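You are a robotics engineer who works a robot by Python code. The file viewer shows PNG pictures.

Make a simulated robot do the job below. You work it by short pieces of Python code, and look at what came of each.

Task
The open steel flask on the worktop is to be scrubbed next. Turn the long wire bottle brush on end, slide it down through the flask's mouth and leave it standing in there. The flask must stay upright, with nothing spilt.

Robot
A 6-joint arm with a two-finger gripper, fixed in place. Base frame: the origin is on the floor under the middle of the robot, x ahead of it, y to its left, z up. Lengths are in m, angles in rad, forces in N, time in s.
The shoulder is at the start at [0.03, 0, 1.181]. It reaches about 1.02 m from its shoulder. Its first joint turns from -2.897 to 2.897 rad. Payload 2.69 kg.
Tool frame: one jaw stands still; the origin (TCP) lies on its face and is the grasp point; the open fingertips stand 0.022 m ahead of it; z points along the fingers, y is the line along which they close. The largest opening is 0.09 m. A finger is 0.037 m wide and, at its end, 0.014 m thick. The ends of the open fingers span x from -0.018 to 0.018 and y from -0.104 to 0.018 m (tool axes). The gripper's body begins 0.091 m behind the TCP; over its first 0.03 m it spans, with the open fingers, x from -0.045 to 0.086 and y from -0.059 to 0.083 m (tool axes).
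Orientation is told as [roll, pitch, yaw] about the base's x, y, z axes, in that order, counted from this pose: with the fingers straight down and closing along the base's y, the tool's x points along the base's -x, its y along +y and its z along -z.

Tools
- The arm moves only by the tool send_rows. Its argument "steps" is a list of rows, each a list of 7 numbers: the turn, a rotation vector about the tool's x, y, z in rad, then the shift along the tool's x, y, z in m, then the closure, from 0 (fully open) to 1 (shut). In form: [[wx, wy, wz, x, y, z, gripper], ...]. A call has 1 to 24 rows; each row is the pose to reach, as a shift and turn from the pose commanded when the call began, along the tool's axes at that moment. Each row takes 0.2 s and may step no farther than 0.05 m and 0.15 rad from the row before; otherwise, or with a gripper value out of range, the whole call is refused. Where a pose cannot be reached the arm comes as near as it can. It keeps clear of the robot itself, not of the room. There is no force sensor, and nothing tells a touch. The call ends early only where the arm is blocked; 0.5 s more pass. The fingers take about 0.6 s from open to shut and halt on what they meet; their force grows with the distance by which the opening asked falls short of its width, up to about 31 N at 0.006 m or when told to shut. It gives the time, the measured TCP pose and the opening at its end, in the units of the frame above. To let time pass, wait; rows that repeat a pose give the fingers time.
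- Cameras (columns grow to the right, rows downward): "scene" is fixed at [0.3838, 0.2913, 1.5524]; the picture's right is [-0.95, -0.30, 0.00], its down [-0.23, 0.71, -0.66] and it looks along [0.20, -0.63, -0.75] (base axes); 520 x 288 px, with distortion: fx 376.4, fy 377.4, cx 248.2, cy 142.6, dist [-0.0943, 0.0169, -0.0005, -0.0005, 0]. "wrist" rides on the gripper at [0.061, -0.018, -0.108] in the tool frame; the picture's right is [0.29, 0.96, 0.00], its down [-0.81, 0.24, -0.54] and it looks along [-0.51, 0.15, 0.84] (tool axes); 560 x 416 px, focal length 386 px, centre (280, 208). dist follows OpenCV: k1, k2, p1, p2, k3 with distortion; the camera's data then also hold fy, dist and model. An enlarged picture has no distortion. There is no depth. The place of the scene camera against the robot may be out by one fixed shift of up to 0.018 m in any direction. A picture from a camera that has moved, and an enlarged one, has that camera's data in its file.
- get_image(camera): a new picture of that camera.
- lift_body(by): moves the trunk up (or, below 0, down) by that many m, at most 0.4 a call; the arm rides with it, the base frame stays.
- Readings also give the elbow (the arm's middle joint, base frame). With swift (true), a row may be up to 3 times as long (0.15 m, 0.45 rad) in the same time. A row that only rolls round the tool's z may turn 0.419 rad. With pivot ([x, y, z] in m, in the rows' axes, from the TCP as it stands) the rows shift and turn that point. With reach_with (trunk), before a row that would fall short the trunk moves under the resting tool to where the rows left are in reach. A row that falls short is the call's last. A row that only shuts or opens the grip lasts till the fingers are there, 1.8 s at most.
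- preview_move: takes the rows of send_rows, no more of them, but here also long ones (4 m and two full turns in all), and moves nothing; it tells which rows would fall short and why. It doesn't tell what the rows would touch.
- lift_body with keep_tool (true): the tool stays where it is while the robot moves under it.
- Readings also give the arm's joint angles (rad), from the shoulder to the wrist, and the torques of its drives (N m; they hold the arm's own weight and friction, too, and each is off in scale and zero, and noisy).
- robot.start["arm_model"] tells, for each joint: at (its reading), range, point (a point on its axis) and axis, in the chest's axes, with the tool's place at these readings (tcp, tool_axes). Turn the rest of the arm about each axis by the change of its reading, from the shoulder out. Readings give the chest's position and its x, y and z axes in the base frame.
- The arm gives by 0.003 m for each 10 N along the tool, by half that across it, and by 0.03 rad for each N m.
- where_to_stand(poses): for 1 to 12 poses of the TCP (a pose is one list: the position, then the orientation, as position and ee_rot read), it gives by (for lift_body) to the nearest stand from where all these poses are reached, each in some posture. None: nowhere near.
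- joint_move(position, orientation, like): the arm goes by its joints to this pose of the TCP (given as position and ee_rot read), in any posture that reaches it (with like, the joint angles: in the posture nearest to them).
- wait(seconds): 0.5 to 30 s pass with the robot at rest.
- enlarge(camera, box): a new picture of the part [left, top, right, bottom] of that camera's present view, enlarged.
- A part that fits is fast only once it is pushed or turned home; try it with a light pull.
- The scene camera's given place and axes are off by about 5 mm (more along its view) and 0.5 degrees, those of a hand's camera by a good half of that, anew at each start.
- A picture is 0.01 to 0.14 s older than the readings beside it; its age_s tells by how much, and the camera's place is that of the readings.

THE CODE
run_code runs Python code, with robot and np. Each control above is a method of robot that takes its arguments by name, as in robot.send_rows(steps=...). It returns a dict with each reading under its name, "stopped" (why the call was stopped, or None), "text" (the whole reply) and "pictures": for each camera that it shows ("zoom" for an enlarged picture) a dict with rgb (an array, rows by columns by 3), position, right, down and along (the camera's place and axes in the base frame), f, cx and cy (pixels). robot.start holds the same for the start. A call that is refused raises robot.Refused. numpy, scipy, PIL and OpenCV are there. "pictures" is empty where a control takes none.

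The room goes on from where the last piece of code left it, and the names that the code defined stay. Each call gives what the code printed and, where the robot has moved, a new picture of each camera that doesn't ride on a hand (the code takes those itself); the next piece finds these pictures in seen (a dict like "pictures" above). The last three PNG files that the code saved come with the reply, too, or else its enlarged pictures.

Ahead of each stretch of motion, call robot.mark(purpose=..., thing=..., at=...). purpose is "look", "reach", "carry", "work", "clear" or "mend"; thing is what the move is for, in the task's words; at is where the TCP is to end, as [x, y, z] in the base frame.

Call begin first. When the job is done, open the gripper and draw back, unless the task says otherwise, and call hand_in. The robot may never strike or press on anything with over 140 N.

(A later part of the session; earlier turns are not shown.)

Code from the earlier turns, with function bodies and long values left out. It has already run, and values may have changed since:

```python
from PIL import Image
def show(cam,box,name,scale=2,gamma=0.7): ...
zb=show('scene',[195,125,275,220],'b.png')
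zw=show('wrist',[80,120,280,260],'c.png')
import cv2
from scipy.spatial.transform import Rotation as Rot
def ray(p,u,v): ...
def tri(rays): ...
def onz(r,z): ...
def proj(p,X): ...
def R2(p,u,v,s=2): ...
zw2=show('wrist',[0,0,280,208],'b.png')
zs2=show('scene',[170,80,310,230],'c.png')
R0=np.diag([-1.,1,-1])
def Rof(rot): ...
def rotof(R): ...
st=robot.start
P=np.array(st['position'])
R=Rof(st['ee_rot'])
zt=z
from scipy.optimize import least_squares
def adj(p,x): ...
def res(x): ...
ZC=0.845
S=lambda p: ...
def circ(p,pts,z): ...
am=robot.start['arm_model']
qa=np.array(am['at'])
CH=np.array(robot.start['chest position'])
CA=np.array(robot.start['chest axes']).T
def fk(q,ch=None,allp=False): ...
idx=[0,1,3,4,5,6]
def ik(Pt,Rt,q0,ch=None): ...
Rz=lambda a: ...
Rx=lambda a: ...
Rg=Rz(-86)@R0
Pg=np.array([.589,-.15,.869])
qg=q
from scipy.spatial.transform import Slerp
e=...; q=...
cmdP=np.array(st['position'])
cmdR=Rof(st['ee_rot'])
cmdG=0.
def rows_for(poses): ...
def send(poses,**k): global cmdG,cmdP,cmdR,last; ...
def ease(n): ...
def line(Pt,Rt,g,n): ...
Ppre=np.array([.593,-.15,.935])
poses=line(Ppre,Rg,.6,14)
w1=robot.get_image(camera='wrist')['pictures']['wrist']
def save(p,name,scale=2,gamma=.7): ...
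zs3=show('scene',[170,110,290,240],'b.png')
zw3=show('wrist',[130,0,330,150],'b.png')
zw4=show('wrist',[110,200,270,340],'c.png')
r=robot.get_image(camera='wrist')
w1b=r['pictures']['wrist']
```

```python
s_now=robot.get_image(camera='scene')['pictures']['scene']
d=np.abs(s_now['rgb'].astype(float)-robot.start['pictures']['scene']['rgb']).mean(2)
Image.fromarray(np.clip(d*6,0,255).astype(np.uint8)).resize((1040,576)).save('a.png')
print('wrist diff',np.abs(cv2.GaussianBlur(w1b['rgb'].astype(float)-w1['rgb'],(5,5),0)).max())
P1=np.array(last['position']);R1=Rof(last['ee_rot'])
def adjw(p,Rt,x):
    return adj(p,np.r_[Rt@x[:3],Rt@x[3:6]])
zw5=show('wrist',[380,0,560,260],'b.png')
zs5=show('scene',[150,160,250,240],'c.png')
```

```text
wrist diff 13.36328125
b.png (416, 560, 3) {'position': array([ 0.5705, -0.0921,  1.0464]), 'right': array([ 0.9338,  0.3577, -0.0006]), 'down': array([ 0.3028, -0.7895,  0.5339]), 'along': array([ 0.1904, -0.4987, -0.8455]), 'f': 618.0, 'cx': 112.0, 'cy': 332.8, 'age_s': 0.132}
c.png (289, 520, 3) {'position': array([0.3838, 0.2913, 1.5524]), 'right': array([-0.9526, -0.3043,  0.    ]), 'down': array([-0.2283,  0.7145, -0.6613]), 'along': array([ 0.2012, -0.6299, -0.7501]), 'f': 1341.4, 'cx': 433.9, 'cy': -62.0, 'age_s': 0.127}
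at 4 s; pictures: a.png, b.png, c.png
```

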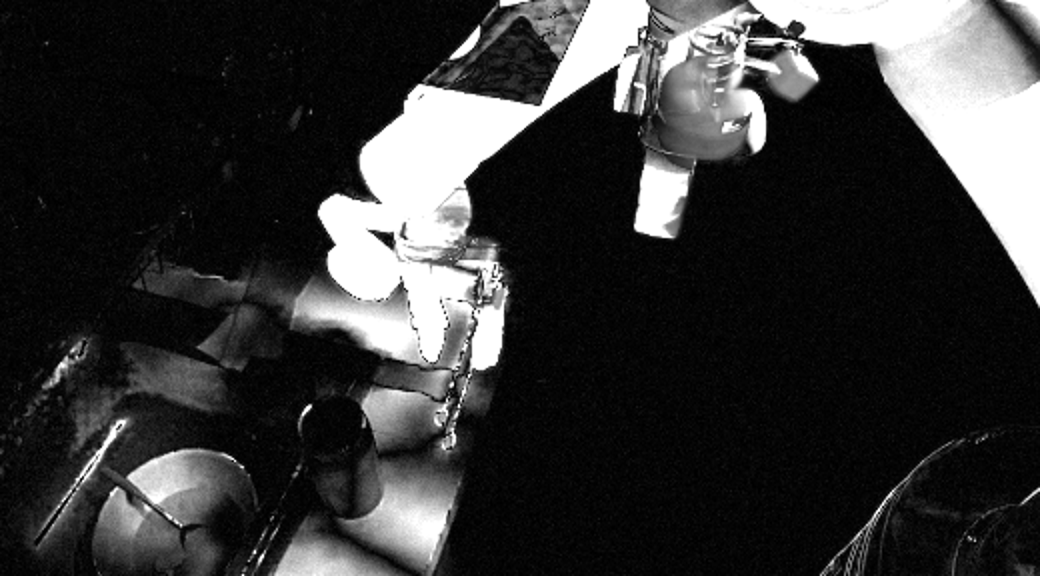

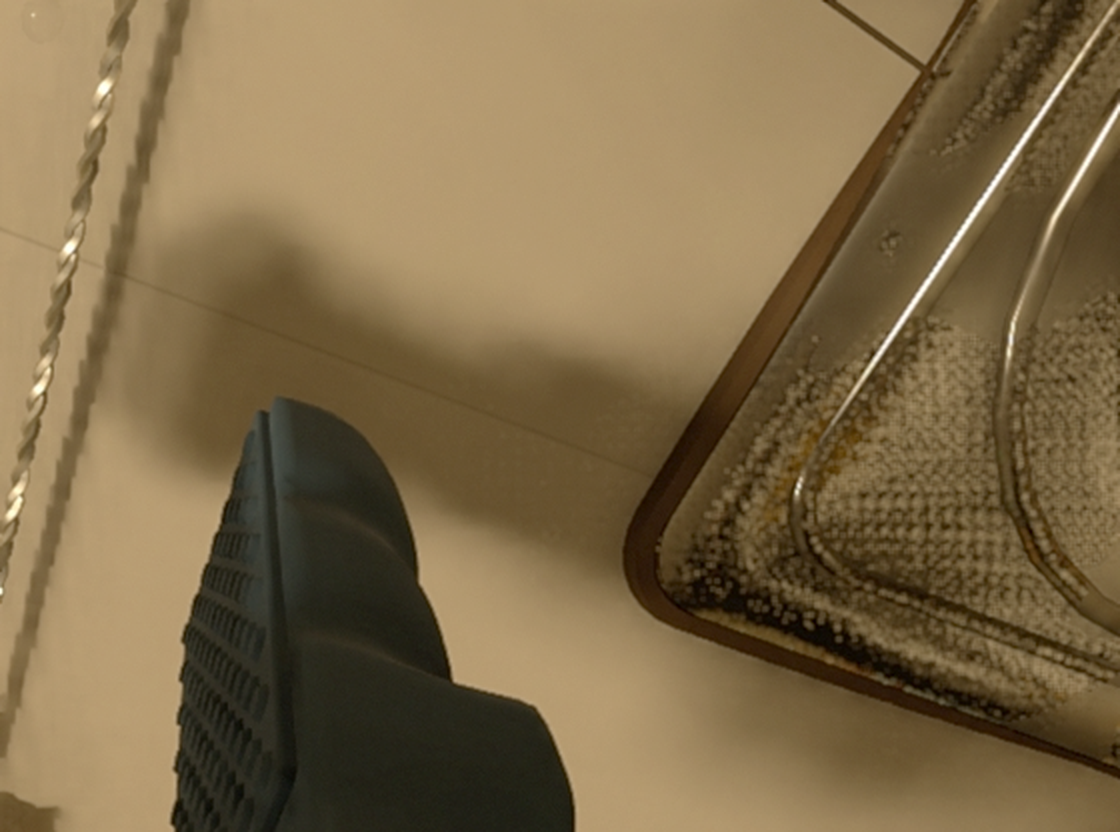

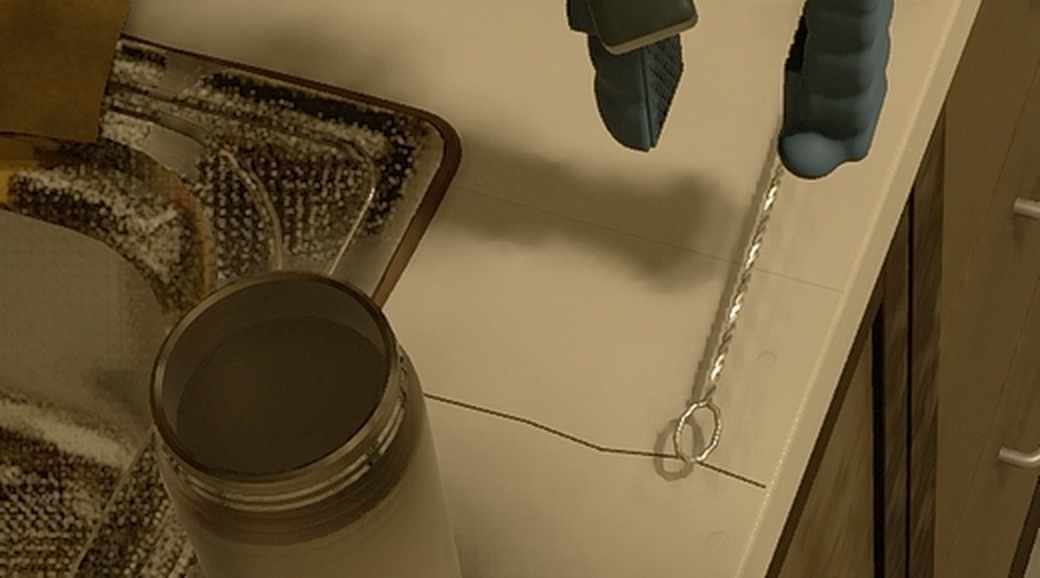

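```python
# observations: (picture, kind, u, v)
obs={
'neck0':[(zb,'s',551,152),(zw,0,377,349)],
'seam':[(zb,'s',578,459),(zw,0,1030,262),(zw3,1,275,331),(zs5,'s',838,291)],
'seamsink':[(zb,'s',252,371),(zw,0,890,727),(zw5,1,655,476),(zs5,'s',452,187)],
'drop':[(zb,'s',514,517),(zw3,1,521,35),(zs5,'s',766,358)],
'h1':[(zb,'s',741,176),(zw2,0,350,303)],'h2':[(zb,'s',728,388),(zw2,0,518,206)],'h3':[(zb,'s',785,221),(zw2,0,240,123)],
'h4':[(zb,'s',765,441),(zw2,0,436,64)],'h5':[(zs2,'s',625,552),(zw2,0,650,130)],
'ftip':[(zw5,1,275,397),(zs5,'s',649,150)]}
RT={0:R,1:R1}
def cam(p,k,x): return adj(p,x[:6]) if k=='s' else adjw(p,RT[k],x[6:12])
def pts(x): return {n:tri([R2(cam(p,k,x),u,v) for p,k,u,v in o]) for n,o in obs.items()}
def res(x):
    r=[];T=pts(x)
    for n,o in obs.items():
        for p,k,u,v in o:
            oo,dd=R2(cam(p,k,x),u,v);r+=list(np.cross(T[n][0]-oo,dd)/0.0006)
    f=R1.T@(T['ftip'][0]-P1);r+=[(f[0]-.017)/.003,(f[1]-.001)/.001,(f[2]-.021)/.0015]
    r+=[(T['seam'][0][2]-T['seamsink'][0][2])/.001,(T['seam'][0][2]-T['drop'][0][2])/.001]
    q=adj(zt,x)
    for xx,uv in((-.018,(283,448)),(.018,(560,508))):
        u=(proj(q,P+R@np.array([xx,.014,.022]))+.5)*2-.5
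        r+=list((u-uv)/np.array([15,30]))
    r+=list(x[:3]/0.01)+list(x[3:6]/0.006)+list(x[6:9]/0.002)+list(x[9:]/0.004)
    return np.array(r)
sol=least_squares(res,np.zeros(12));xs=sol.x;print(xs,sol.cost)
T=pts(xs)
for n in T:print(n,T[n][0],np.round(T[n][1],4))
print(R1.T@(T['ftip'][0]-P1))
def plane(p,a,b):
    o,d1=R2(p,*a);_,d2=R2(p,*b);n=np.cross(d1,d2);return o,n/np.linalg.norm(n)
o2,n2=plane(cam(zs5,'s',xs),(711,394),(776,172))
for uv in((664,10),(568,432),(490,810)):
    o,d=R2(cam(zw3,1,xs),*uv);print('wire',o+d*((o2-o)@n2)/(d@n2))
o,d=R2(cam(zw4,1,xs),582,315);print('neck',o+d*((o2-o)@n2)/(d@n2))
print('ring end',onz(R2(S(zs5),692,464),.855))
```

```text
[ 0.0025 -0.0043  0.0034 -0.0057 -0.007   0.0027 -0.0014  0.0005  0.0019
 -0.0002  0.0006  0.0012] 10.018146729769931
neck0 [ 0.5929 -0.2763  0.8592] [0.0003 0.0003]
seam [ 0.5392 -0.1473  0.8483] [0.0004 0.0004 0.0001 0.0007]
seamsink [ 0.6693 -0.1468  0.849 ] [0.0012 0.0001 0.0006 0.0008]
drop [ 0.553  -0.1174  0.8486] [0.0002 0.0003 0.0001]
h1 [ 0.5433 -0.4054  0.7156] [0.0001 0.0001]
h2 [ 0.5431 -0.4047  0.5397] [0.0003 0.0003]
h3 [ 0.5418 -0.52    0.5464] [0.0003 0.0003]
h4 [ 0.542  -0.5193  0.3233] [0.0004 0.0004]
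h5 [ 0.5416 -0.4026  0.3198] [0.0006 0.0006]
ftip [ 0.593  -0.135   0.9162] [0.0002 0.0002]
[0.016  0.001  0.0206]
wire [ 0.5635 -0.1107  0.8603]
wire [ 0.5659 -0.1424  0.8636]
wire [ 0.5691 -0.1765  0.8644]
neck [ 0.5747 -0.2432  0.8694]
ring end [ 0.5604 -0.0732  0.855 ]
at 4 s; pictures: none, as the robot has not moved
```

```python
Rg=Rz(-85.6)@R0
Pg=np.array([.5715,-.131,.8715])
robot.mark(purpose='reach',thing='wire bottle brush',at=Pg.tolist())
p0=cmdP.copy();poses=[]
for a,b in((.35,.12),(.75,.33),(.96,.58),(1,.8),(1,.94),(1,1)):
    poses.append((np.r_[p0[:2]+(Pg-p0)[:2]*a,p0[2]+(Pg-p0)[2]*b],Rg,.6))
send(poses)
w2=robot.get_image(camera='wrist')['pictures']['wrist'];save(w2,'a.png')
zs6=show('scene',[180,150,270,240],'b.png')
```

```text
t: 5.5
position: [0.5714, -0.1318, 0.8744]
ee_rot: [-0.005, 0.003, -1.498]
gripper_width: 0.0356
joint angles: [0.237, 0.852, 0.0, 1.763, 0.002, 0.527, 1.257]
joint torques: [-0.34, -31.2, -0.2, -6.18, -0.11, 0.05, -0.05]
elbow: [0.3522, -0.0768, 1.4172]
joints allow a turn about the tool's z of: [1.745, -4.189]
trunk travel left (down, up): [-0.25, 0.29]
chest position: [0.0048, -0.0018, 1.1808]
chest axes: [[1.0, 0.0, -0.0036], [0.0, 1.0, 0.0008], [0.0036, -0.0008, 1.0]]
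stopped None cmd [ 0.5715 -0.131   0.8715] [ 0.     0.    -1.494]
b.png (289, 520, 3) {'position': array([0.3838, 0.2913, 1.5524]), 'right': array([-0.9526, -0.3043,  0.    ]), 'down': array([-0.2283,  0.7145, -0.6613]), 'along': array([ 0.2012, -0.6299, -0.7501]), 'f': 1199.4, 'cx': 334.5, 'cy': -23.8, 'age_s': 0.117}
at 6 s; pictures: scene, a.png, b.png
```

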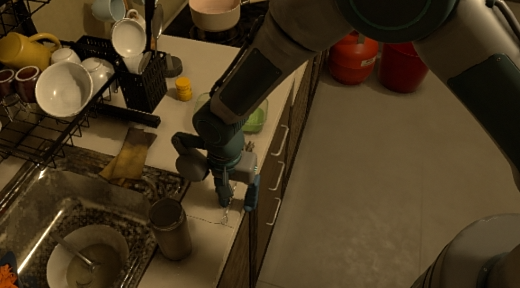

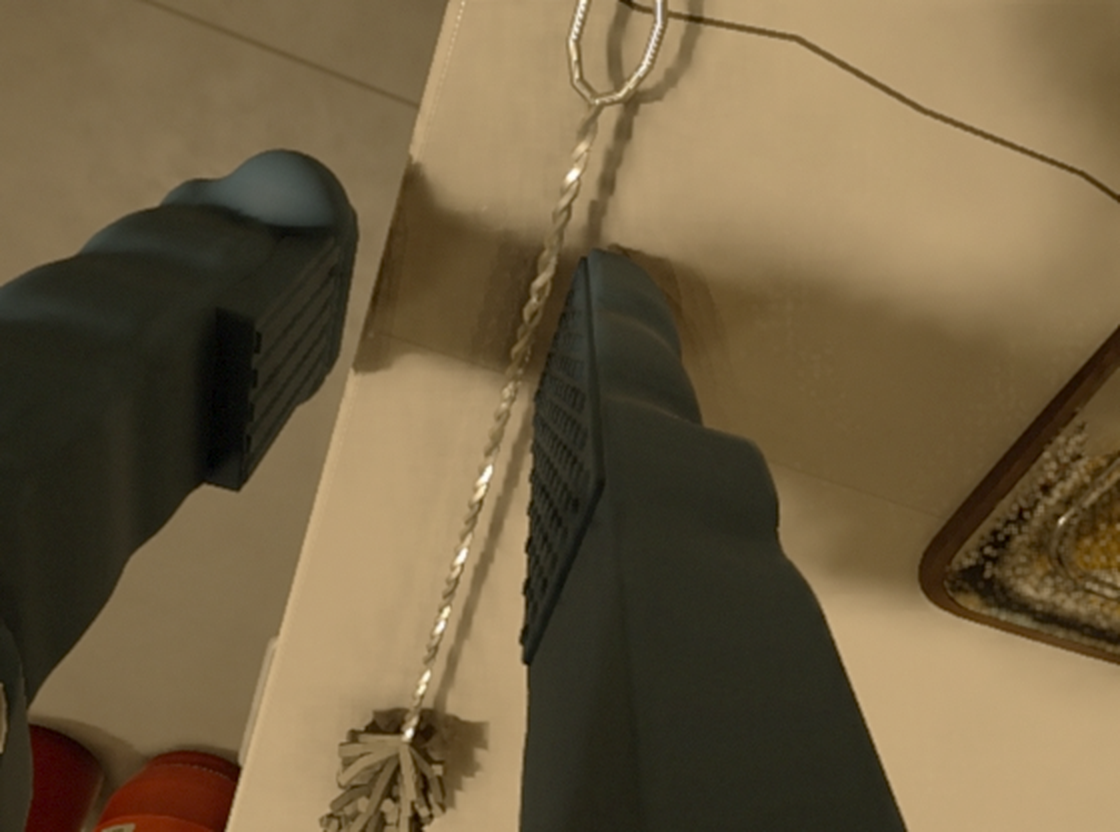

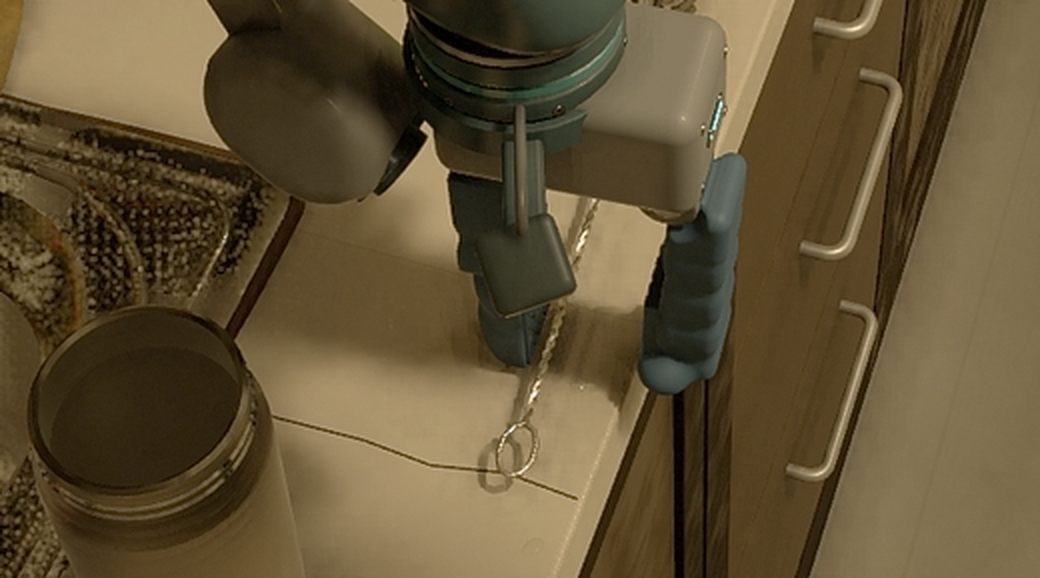

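```python
P2=np.array(last['position']);R2_=Rof(last['ee_rot']);RT[2]=R2_
zw6=show('wrist',[200,20,380,220],'a.png')
zs7=show('scene',[205,190,255,230],'b.png')
o2,n2=plane(cam(zs6,'s',xs),(531,412),(595,208))
for uv in((592,115),(545,275),(500,420),(409,738)):
    o,d=R2(cam(w2,2,xs),*uv);X=o+d*((o2-o)@n2)/(d@n2);print('wire',X,R2_.T@(X-P2))
print(tri([R2(cam(w2,2,xs),597,250),R2(cam(zs6,'s',xs),527,367)]))
print('crack kink',tri([R2(cam(w2,2,xs),797,38),R2(cam(zs6,'s',xs),432,465)]))
print('crack kink2',tri([R2(cam(w2,2,xs),1083,174),R2(cam(zs6,'s',xs),362,439)]))
print('ring base',tri([R2(cam(w2,2,xs),597,103),R2(cam(zs6,'s',xs),528,422)]))
print('neck',tri([R2(cam(w2,2,xs),409,738),R2(cam(zw4,1,xs),582,315)]))
```

```text
a.png (416, 560, 3) {'position': array([ 0.5498, -0.0724,  0.9838]), 'right': array([ 0.9348,  0.3551, -0.0017]), 'down': array([ 0.3011, -0.7901,  0.534 ]), 'along': array([ 0.1883, -0.4997, -0.8455]), 'f': 803.5, 'cx': 259.2, 'cy': 391.0, 'age_s': 0.122}
b.png (289, 520, 3) {'position': array([0.3838, 0.2913, 1.5524]), 'right': array([-0.9526, -0.3043,  0.    ]), 'down': array([-0.2283,  0.7145, -0.6613]), 'along': array([ 0.2012, -0.6299, -0.7501]), 'f': 2691.9, 'cx': 390.7, 'cy': -338.9, 'age_s': 0.117}
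wire [ 0.5643 -0.0963  0.8477] [ 0.0359 -0.0044  0.0268]
wire [ 0.5667 -0.1254  0.8475] [ 0.0067 -0.0041  0.027 ]
wire [ 0.5684 -0.1561  0.8511] [-0.0241 -0.0046  0.0232]
wire [ 0.5786 -0.2692  0.8463] [-0.1376 -0.0027  0.0277]
(array([ 0.5724, -0.1168,  0.8506]), [0.0009826884481833947, 0.0009826884481834075])
crack kink (array([ 0.59  , -0.0742,  0.8464]), [0.00039828805930749187, 0.00039828805930770475])
crack kink2 (array([ 0.615 , -0.0693,  0.8763]), [0.010637177396603146, 0.01063717739660333])
ring base (array([ 0.5627, -0.093 ,  0.8575]), [0.0007298778263443899, 0.0007298778263443098])
neck (array([ 0.5756, -0.2526,  0.858 ]), [0.0006401850771925456, 0.0006401850771924861])
at 6 s; pictures: a.png, b.png
```

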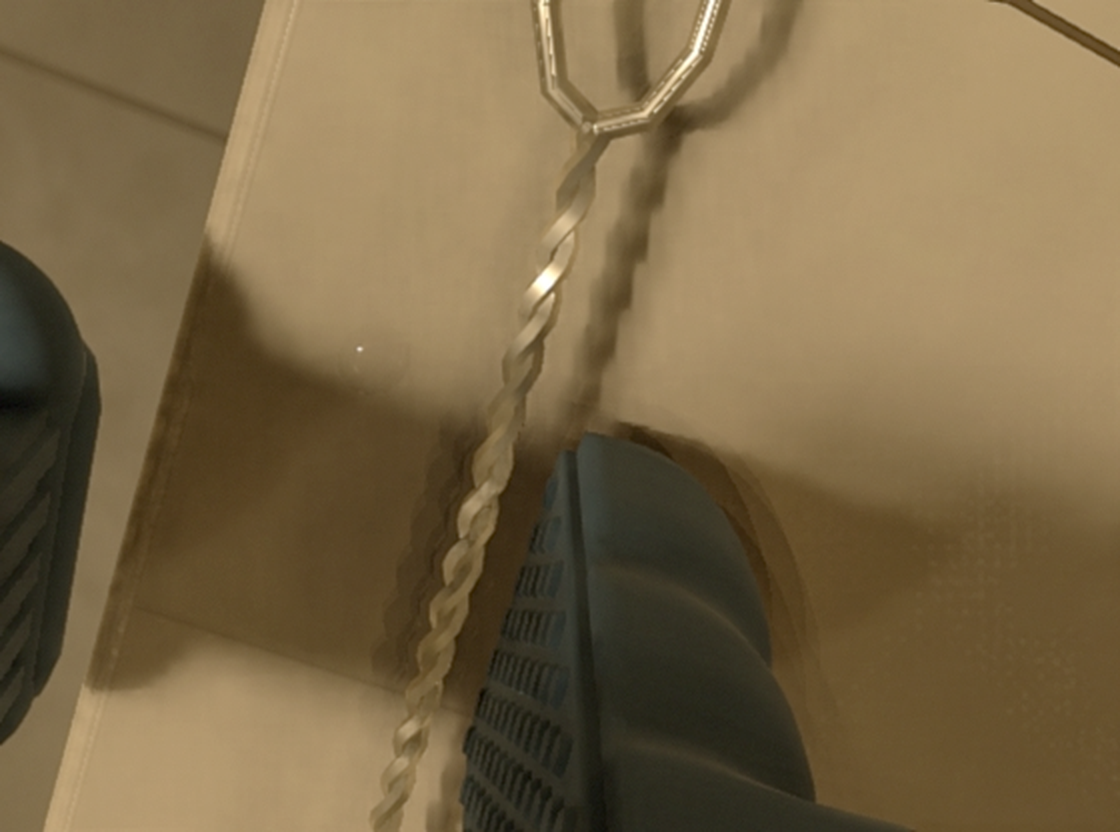

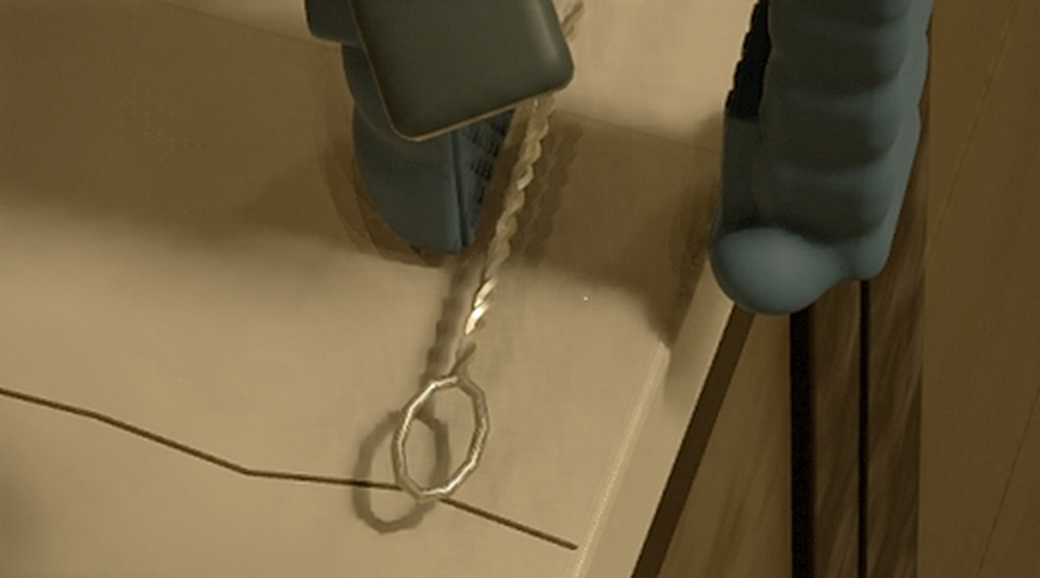

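```python
Pg2=cmdP+np.array([-.0015,0,-.002])
robot.mark(purpose='reach',thing='wire bottle brush',at=Pg2.tolist())
send([(Pg2,Rg,.78),(Pg2,Rg,1.)])
w3=robot.get_image(camera='wrist')['pictures']['wrist'];save(w3,'a.png')
zs8=show('scene',[205,190,255,230],'b.png')
```

```text
t: 6.2
position: [0.5702, -0.1306, 0.8728]
ee_rot: [-0.005, 0.005, -1.498]
gripper_width: 0.0
joint angles: [0.237, 0.853, 0.0, 1.768, 0.003, 0.522, 1.257]
joint torques: [-0.02, -31.0, -0.54, -5.99, -0.28, 0.0, -0.06]
elbow: [0.3501, -0.0797, 1.4183]
joints allow a turn about the tool's z of: [1.745, -4.189]
trunk travel left (down, up): [-0.25, 0.29]
chest position: [0.0047, -0.0018, 1.1808]
chest axes: [[1.0, 0.0, -0.0035], [0.0, 1.0, 0.0007], [0.0035, -0.0007, 1.0]]
stopped None cmd [ 0.57   -0.131   0.8695] [ 0.     0.    -1.494]
b.png (289, 520, 3) {'position': array([0.3838, 0.2913, 1.5524]), 'right': array([-0.9526, -0.3043,  0.    ]), 'down': array([-0.2283,  0.7145, -0.6613]), 'along': array([ 0.2012, -0.6299, -0.7501]), 'f': 2691.9, 'cx': 390.7, 'cy': -338.9, 'age_s': 0.116}
at 6 s; pictures: scene, a.png, b.png
```

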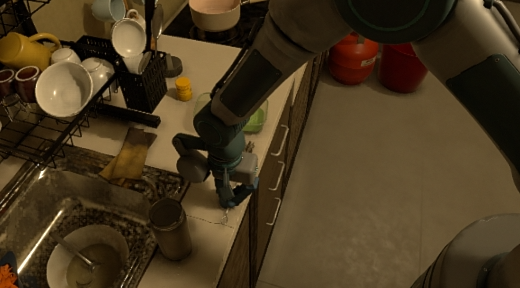

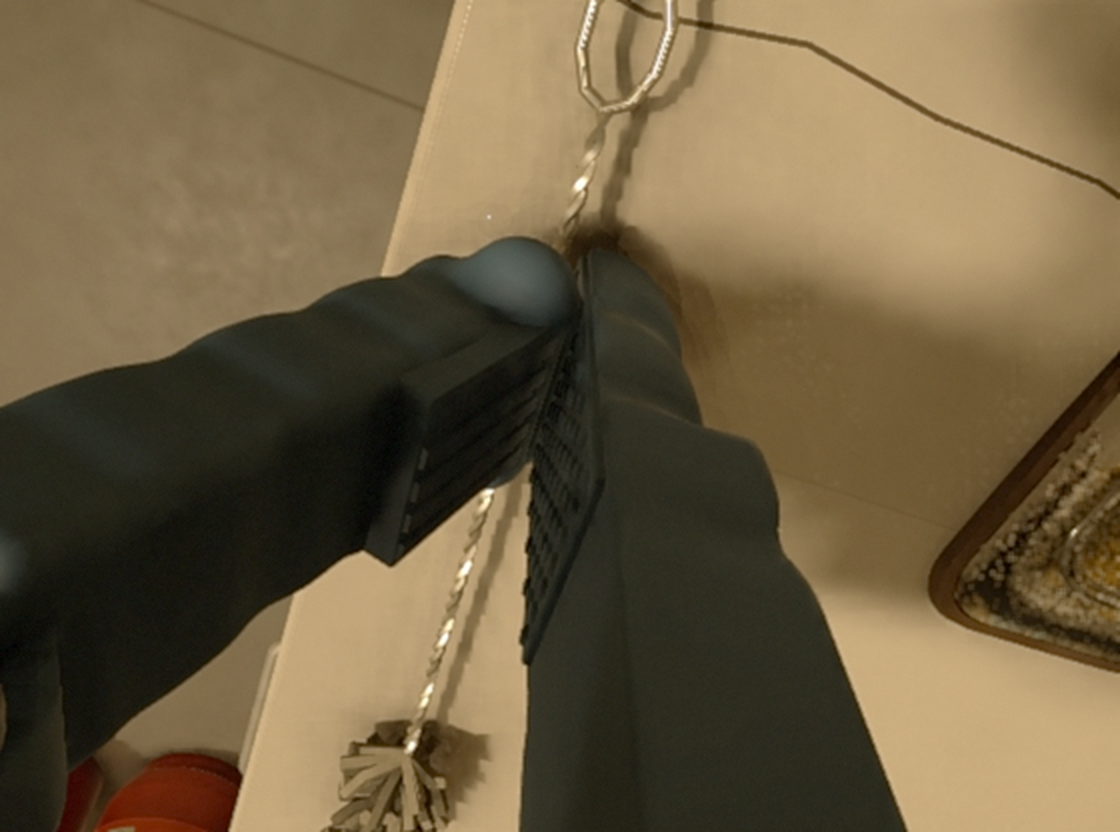

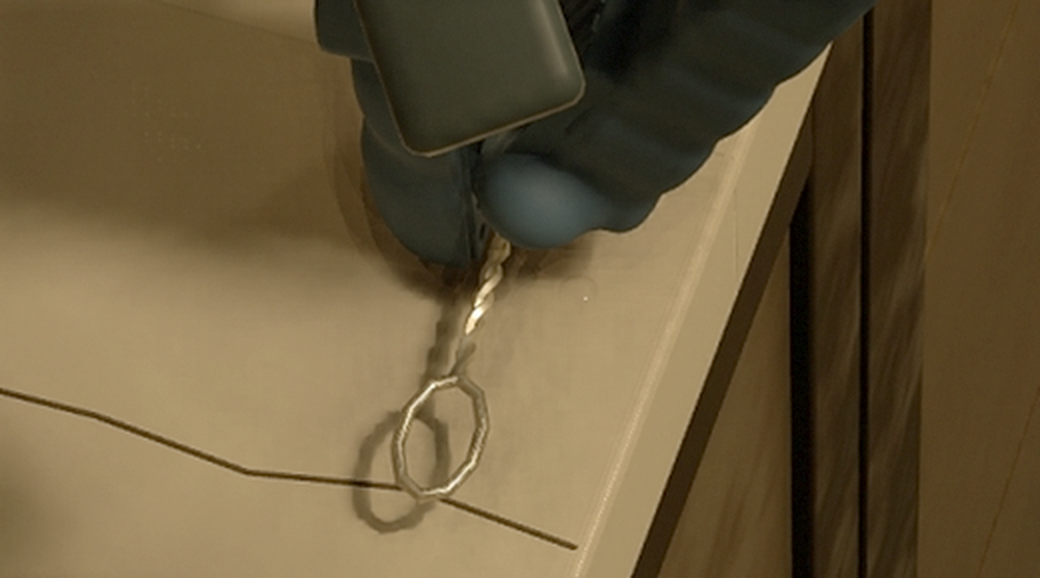

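```python
P3=np.array(last['position']);R3=Rof(last['ee_rot']);RT[3]=R3
tl=lambda X,Pp,Rr:Rr.T@(X-Pp)
X,e=tri([R2(cam(w3,3,xs),520,283),R2(cam(zs8,'s',xs),543,201)]);print('ball shut',tl(X,P3,R3),e)
X,e=tri([R2(cam(w2,2,xs),283,203),R2(cam(zs7,'s',xs),775,265)]);print('ball .0356',tl(X,P2,R2_),e)
def toolray(p,k,Pp,Rr,u,v):
    o,d=R2(cam(p,k,xs),u,v);return Rr.T@(o-Pp),Rr.T@d
def hit(r,ax,val):
    o,d=r;return o+d*(val-o[ax])/d[ax]
for n,uv in(('pad meet near',(575,318)),('pad meet far',(530,452)),('fixed tip',(587,257)),('fixed pad rear near',(600,485)),('fixed pad rear far',(526,660))):
    print(n,hit(toolray(w3,3,P3,R3,*uv),1,0))
for n,uv,xx in(('mov pad rear near',(428,408),.018),('mov pad rear far',(398,560),-.018),('ball',(520,283),.011)):
    print(n,hit(toolray(w3,3,P3,R3,*uv),0,xx))
for n,uv,xx in(('open mov pad rear near',(254,318),.018),('mov pad rear far',(243,487),-.018),('ball',(283,203),.011),('pad tip',(340,238),.018)):
    print(n,hit(toolray(w2,2,P2,R2_,*uv),0,xx))
zw7=show('wrist',[170,100,330,300],'a.png',gamma=.45)
zs9=show('scene',[205,160,270,215],'b.png',gamma=.5)
```

```text
ball shut [ 0.0159 -0.0125 -0.0013] [0.00025956468763940743, 0.00025956468763957337]
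ball .0356 [ 0.0128 -0.0477  0.0119] [0.0002682380013699078, 0.0002682380013698678]
pad meet near [0.0031 0.     0.0202]
pad meet far [-0.027   0.      0.0196]
fixed tip [0.0112 0.     0.03  ]
fixed pad rear near [ 0.0091  0.     -0.0361]
fixed pad rear far [-0.0228  0.     -0.0351]
mov pad rear near [ 0.018  -0.0207 -0.0427]
mov pad rear far [-0.018  -0.0199 -0.0265]
ball [ 0.011  -0.0119  0.0101]
open mov pad rear near [ 0.018  -0.0376 -0.0346]
mov pad rear far [-0.018  -0.0411 -0.0196]
ball [ 0.011  -0.0488  0.0157]
pad tip [ 0.018  -0.0349 -0.0085]
a.png (416, 560, 3) {'position': array([ 0.546 , -0.0721,  0.9809]), 'right': array([ 0.934 ,  0.3572, -0.0009]), 'down': array([ 0.3028, -0.7904,  0.5325]), 'along': array([ 0.1895, -0.4976, -0.8465]), 'f': 803.5, 'cx': 342.4, 'cy': 224.6, 'age_s': 0.121}
b.png (289, 520, 3) {'position': array([0.3838, 0.2913, 1.5524]), 'right': array([-0.9526, -0.3043,  0.    ]), 'down': array([-0.2283,  0.7145, -0.6613]), 'along': array([ 0.2012, -0.6299, -0.7501]), 'f': 1971.4, 'cx': 316.1, 'cy': -91.2, 'age_s': 0.116}
at 6 s; pictures: a.png, b.png
```

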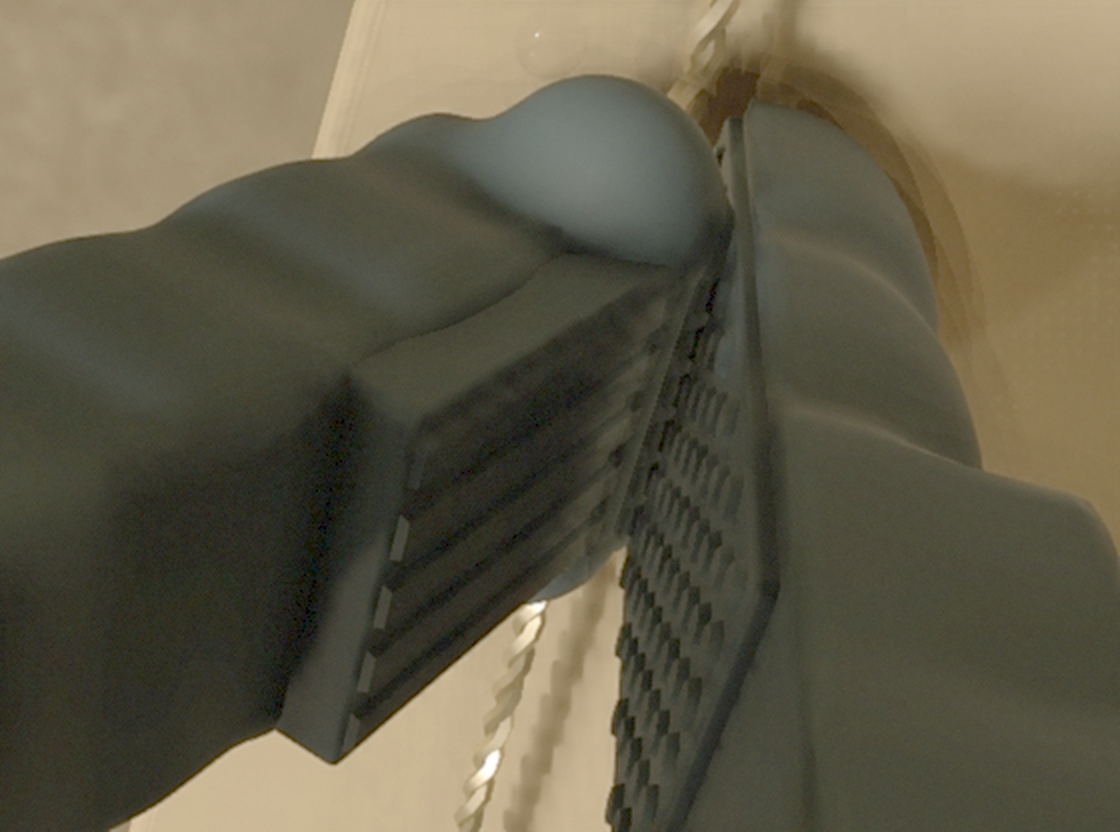

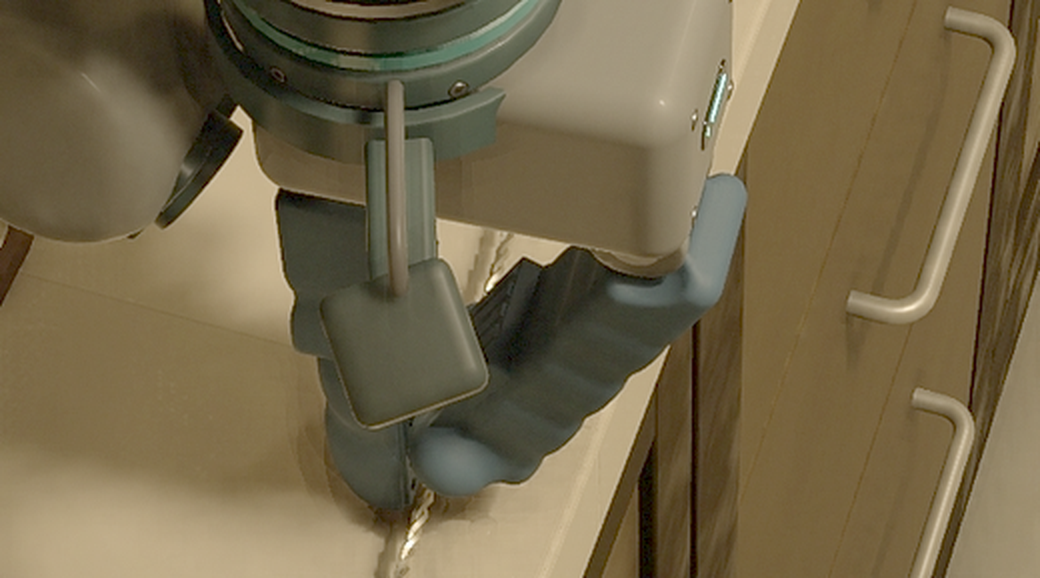

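```python
c4=cam(zw4,1,xs)
for n,uv in(('L',(412,430)),('R',(680,480)),('L2',(365,660)),('R2',(620,640)),('tip',(470,700)),('neck',(582,315))):
    print(n,onz(R2(c4,*uv),.8595))
c1=cam(w1,1,xs)
print('container base',[onz(R2(c1,*uv),.85) for uv in((340,666),(520,684))])
print('container rim',tri([R2(c1,245,764),R2(cam(zw2,0,xs),290,580)]),[onz(R2(c1,*uv),.90) for uv in((245,764),(450,778))])
print('edge',[onz(R2(c1,*uv),.848) for uv in((372,0),(280,430),(215,700))])
print('sink corner',onz(R2(c1,815,360),.85))
Rh=Rz(-30)@R0
q=np.array(last['joint angles'])
for nm,pp,rr in(('head',[.596,-.278,.87],Rg),('set',[.637,-.21,.87],Rh),('wire',[.497,-.145,.859],Rh)):
    q,e=ik(np.array(pp),rr,q);print(nm,q,e)
Rf=Rz(60-90)@Rx(90)@Rz(-90)@R0
sl=Slerp([0,1],Rot.from_matrix([Rh,Rf]))
for s in np.linspace(0,1,11):
    pp=np.array([.497,-.145,.93])*(1-s)+s*np.array([.639,.002,1.2]);rr=sl(s).as_matrix()
    q,e=ik(pp,rr,q);print(round(s,1),q,round(e,4),'tip',pp-.18*rr[:,0])
```

```text
L [ 0.5619 -0.2734  0.8595]
R [ 0.5904 -0.2701  0.8595]
L2 [ 0.5641 -0.3098  0.8595]
R2 [ 0.5905 -0.2962  0.8595]
tip [ 0.5768 -0.312   0.8595]
neck [ 0.5749 -0.2517  0.8595]
container base [array([ 0.5771, -0.3406,  0.85  ]), array([ 0.6434, -0.3262,  0.85  ])]
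container rim (array([ 0.557 , -0.3494,  0.8896]), [0.00025661878113856487, 0.0002566187811385763]) [array([ 0.5578, -0.332 ,  0.9   ]), array([ 0.619 , -0.3163,  0.9   ])]
edge [array([ 0.5363, -0.1212,  0.848 ]), array([ 0.5373, -0.2443,  0.848 ]), array([ 0.5357, -0.3801,  0.848 ])]
sink corner [ 0.6757 -0.1646  0.85  ]
head [0.4559 0.9896 0.     1.4612 0.0001 0.6907 1.038 ] 1.6948109582415327e-12
set [0.3321 1.0117 0.     1.4097 0.0001 0.7201 0.1913] 2.3077019184469805e-09
wire [0.2998 0.8065 0.     1.9777 0.0001 0.3574 0.2235] 1.8632873022284002e-12
0.0 [0.2998 0.6522 0.     2.001  0.0001 0.4883 0.2236] 0.0 tip [ 0.6529 -0.235   0.93  ]
0.1 [0.3332 0.6486 0.     1.9048 0.2323 0.689  0.1244] 0.0 tip [ 0.6547 -0.2366  0.9341]
0.2 [0.3656 0.6584 0.     1.8178 0.3915 0.8745 0.1178] 0.0 tip [ 0.6538 -0.2325  0.9365]
0.3 [0.3951 0.6747 0.     1.7458 0.5298 1.0367 0.1523] 0.0 tip [ 0.6508 -0.2224  0.9385]
0.4 [0.4203 0.6919 0.     1.6941 0.6658 1.1723 0.2087] 0.0 tip [ 0.6466 -0.206   0.9409]
0.5 [0.4396 0.7055 0.     1.666  0.8074 1.2805 0.277 ] 0.0 tip [ 0.6419 -0.1835  0.945 ]
0.6 [0.4518 0.7125 0.     1.6633 0.9579 1.3621 0.3503] 0.0 tip [ 0.6376 -0.155   0.9517]
0.7 [0.4553 0.7111 0.     1.6853 1.1189 1.4201 0.4236] 0.0 tip [ 0.6344 -0.1213  0.9619]
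0.8 [0.4481 0.7006 0.     1.7291 1.2914 1.4587 0.4937] 0.0 tip [ 0.6332 -0.0832  0.9764]
0.9 [0.4284 0.6812 0.     1.7895 1.4765 1.4825 0.5599] 0.0 tip [ 0.6345 -0.0417  0.9956]
1.0 [0.3937 0.6536 0.     1.8601 1.676  1.4946 0.6238] 0.0 tip [0.639 0.002 1.02 ]
at 6 s; pictures: none, as the robot has not moved
```

```python
Ph=np.array([.595,-.276,.8695])
robot.mark(purpose='mend',thing='wire bottle brush',at=Ph.tolist())
p0=cmdP.copy()
poses=[(p0+[.002,0,.008],Rg,.85),(p0+[.006,-.010,.028],Rg,.65),(p0+[.013,-.04,.043],Rg,.5),(p0+[.020,-.08,.048],Rg,.5),
       (np.array([.594,-.25,.915]),Rg,.5),(np.array([.595,-.272,.903]),Rg,.5),(np.array([.595,-.276,.885]),Rg,.5),(Ph+[0,0,.004],Rg,.5),(Ph,Rg,.5)]
send(poses)
w4=robot.get_image(camera='wrist')['pictures']['wrist'];save(w4,'a.png',gamma=.6)
zs10=show('scene',[190,100,290,230],'b.png')
```

```text
t: 8.3
position: [0.593, -0.2757, 0.8729]
ee_rot: [0.003, 0.001, -1.499]
gripper_width: 0.0455
joint angles: [0.456, 0.967, 0.0, 1.494, 0.005, 0.677, 1.037]
joint torques: [-0.78, -32.97, -0.23, -7.0, -0.25, -0.1, 0.01]
elbow: [0.3496, -0.1554, 1.3804]
joints allow a turn about the tool's z of: [1.92, -4.014]
trunk travel left (down, up): [-0.25, 0.29]
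chest position: [0.0037, -0.0021, 1.1815]
chest axes: [[1.0, -0.0001, -0.0036], [0.0001, 1.0, 0.0016], [0.0036, -0.0016, 1.0]]
stopped None cmd [ 0.595  -0.276   0.8695] [ 0.     0.    -1.494]
b.png (289, 520, 3) {'position': array([0.3838, 0.2913, 1.5524]), 'right': array([-0.9526, -0.3043,  0.    ]), 'down': array([-0.2283,  0.7145, -0.6613]), 'along': array([ 0.2012, -0.6299, -0.7501]), 'f': 833.1, 'cx': 278.1, 'cy': 94.4, 'age_s': 0.112}
at 8 s; pictures: scene, a.png, b.png
```

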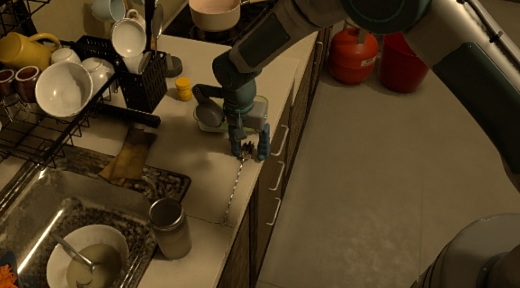

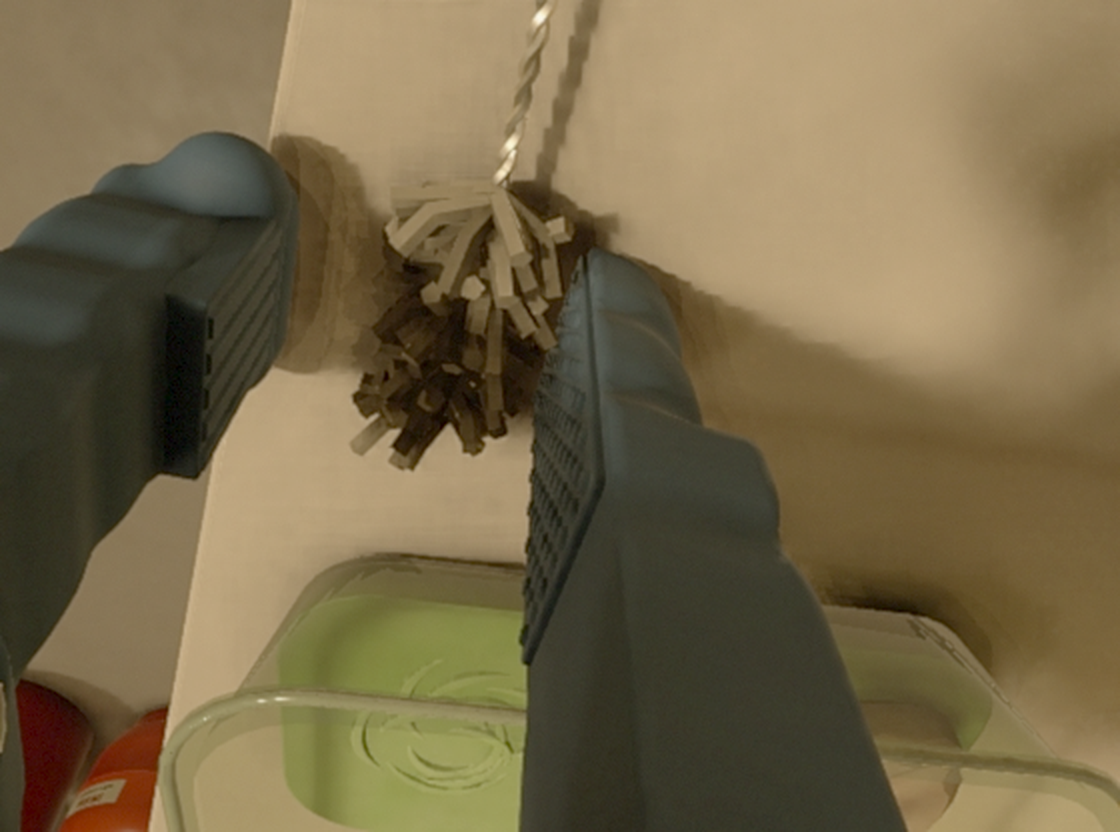

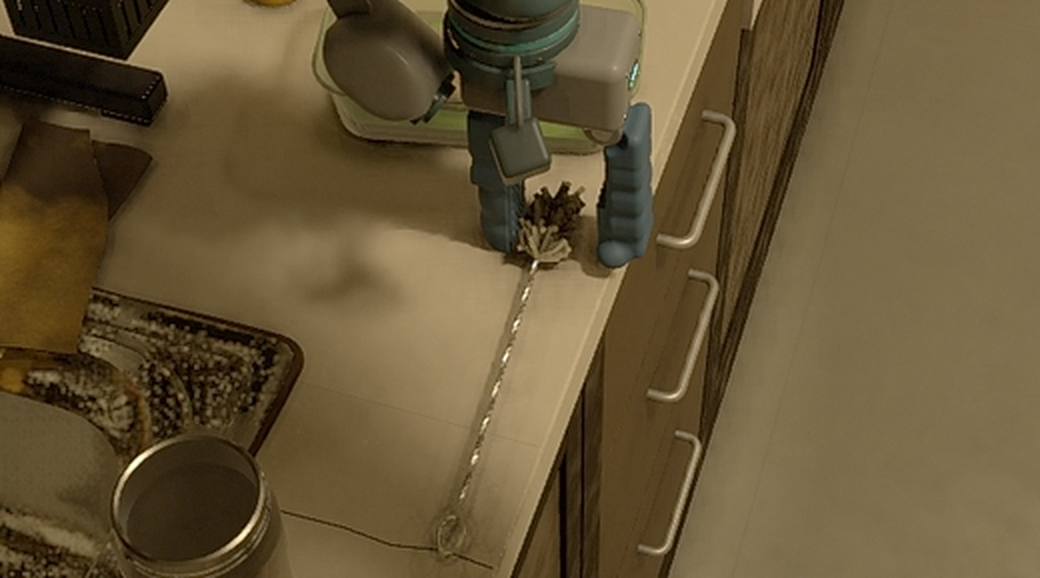

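```python
Ph2=Ph+[0,0,-.001]
robot.mark(purpose='mend',thing='wire bottle brush',at=Ph2.tolist())
send([(Ph2,Rg,.64),(Ph2,Rg,.82)])
w5=robot.get_image(camera='wrist')['pictures']['wrist'];save(w5,'a.png',gamma=.6)
zs11=show('scene',[190,100,290,230],'b.png')
```

```text
t: 9.0
position: [0.5932, -0.2757, 0.8733]
ee_rot: [0.0, 0.002, -1.497]
gripper_width: 0.0281
joint angles: [0.456, 0.97, 0.0, 1.487, 0.002, 0.684, 1.042]
joint torques: [-1.09, -30.34, -0.59, -7.4, -0.11, -0.58, -0.04]
elbow: [0.351, -0.1566, 1.378]
joints allow a turn about the tool's z of: [1.92, -4.014]
trunk travel left (down, up): [-0.25, 0.29]
chest position: [0.0037, -0.0027, 1.1799]
chest axes: [[1.0, 0.0, -0.0029], [0.0, 1.0, 0.0013], [0.0029, -0.0013, 1.0]]
stopped None cmd [ 0.595  -0.276   0.8685] [ 0.     0.    -1.494]
b.png (289, 520, 3) {'position': array([0.3838, 0.2913, 1.5524]), 'right': array([-0.9526, -0.3043,  0.    ]), 'down': array([-0.2283,  0.7145, -0.6613]), 'along': array([ 0.2012, -0.6299, -0.7501]), 'f': 833.1, 'cx': 278.1, 'cy': 94.4, 'age_s': 0.111}
at 9 s; pictures: scene, a.png, b.png
```

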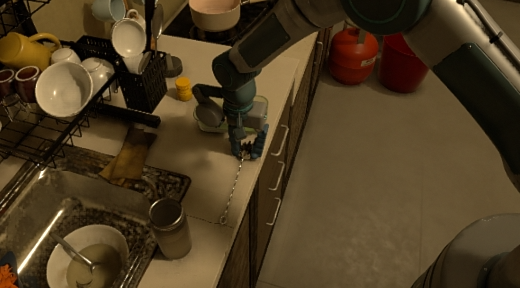

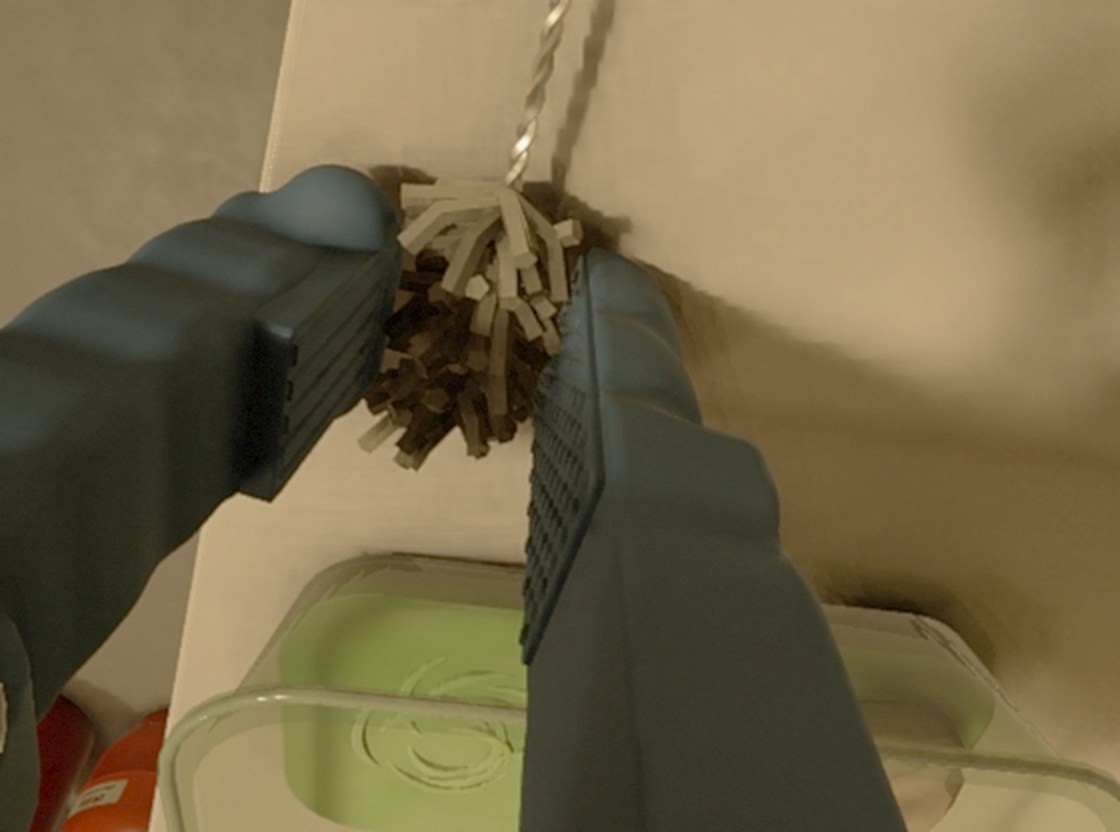

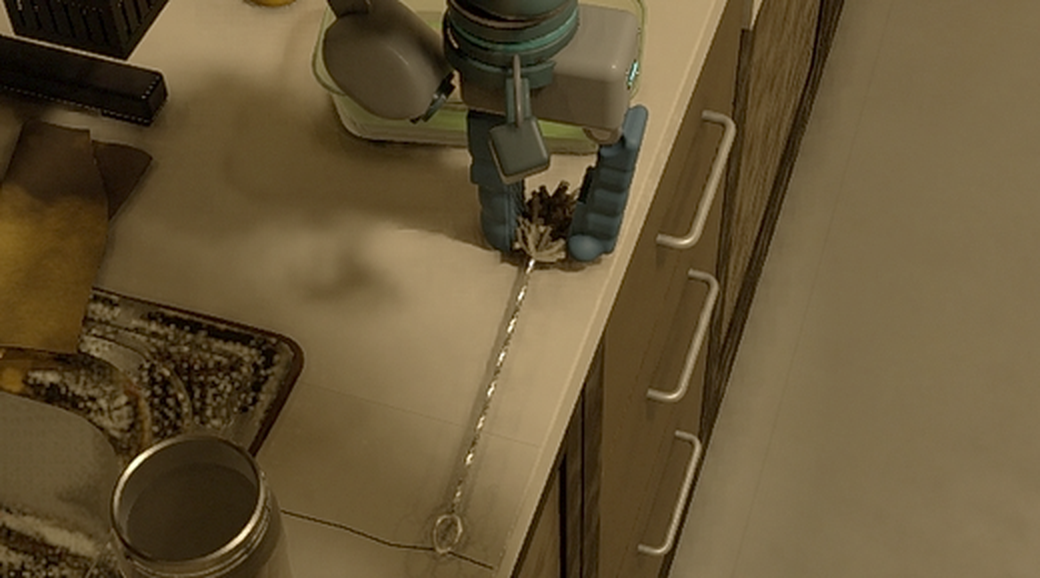

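```python
Pset=np.array([.634,-.208,.8698])
robot.mark(purpose='carry',thing='wire bottle brush',at=Pset.tolist())
p0=cmdP.copy();poses=[(p0+[0,0,.007],Rg,.82)]
ss=ease(9)
for i,s in enumerate(ss):
    p=p0+(Pset-p0)*s;p[2]=.8795 if i<7 else(.877 if i==7 else .873)
    poses.append((p,Rz(-85.6+55.6*s)@R0,.82))
poses.append((Pset,Rh,.82))
send(poses)
w6=robot.get_image(camera='wrist')['pictures']['wrist'];save(w6,'a.png',gamma=.6)
zs12=show('scene',[170,110,310,230],'b.png')
```

```text
t: 11.8
position: [0.633, -0.2088, 0.8744]
ee_rot: [0.001, -0.003, -0.527]
gripper_width: 0.0256
joint angles: [0.333, 0.983, 0.0, 1.447, 0.002, 0.707, 0.192]
joint torques: [0.13, -29.8, -0.83, -6.97, -0.17, -0.01, -0.02]
elbow: [0.3722, -0.1133, 1.3736]
joints allow a turn about the tool's z of: [2.793, -3.142]
trunk travel left (down, up): [-0.25, 0.29]
chest position: [0.004, -0.0022, 1.1799]
chest axes: [[1.0, 0.0, -0.0031], [0.0, 1.0, 0.001], [0.0031, -0.001, 1.0]]
stopped None cmd [ 0.634  -0.208   0.8698] [ 0.      0.     -0.5236]
b.png (289, 520, 3) {'position': array([0.3838, 0.2913, 1.5524]), 'right': array([-0.9526, -0.3043,  0.    ]), 'down': array([-0.2283,  0.7145, -0.6613]), 'along': array([ 0.2012, -0.6299, -0.7501]), 'f': 900.7, 'cx': 279.7, 'cy': 78.1, 'age_s': 0.122}
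at 12 s; pictures: scene, a.png, b.png
```

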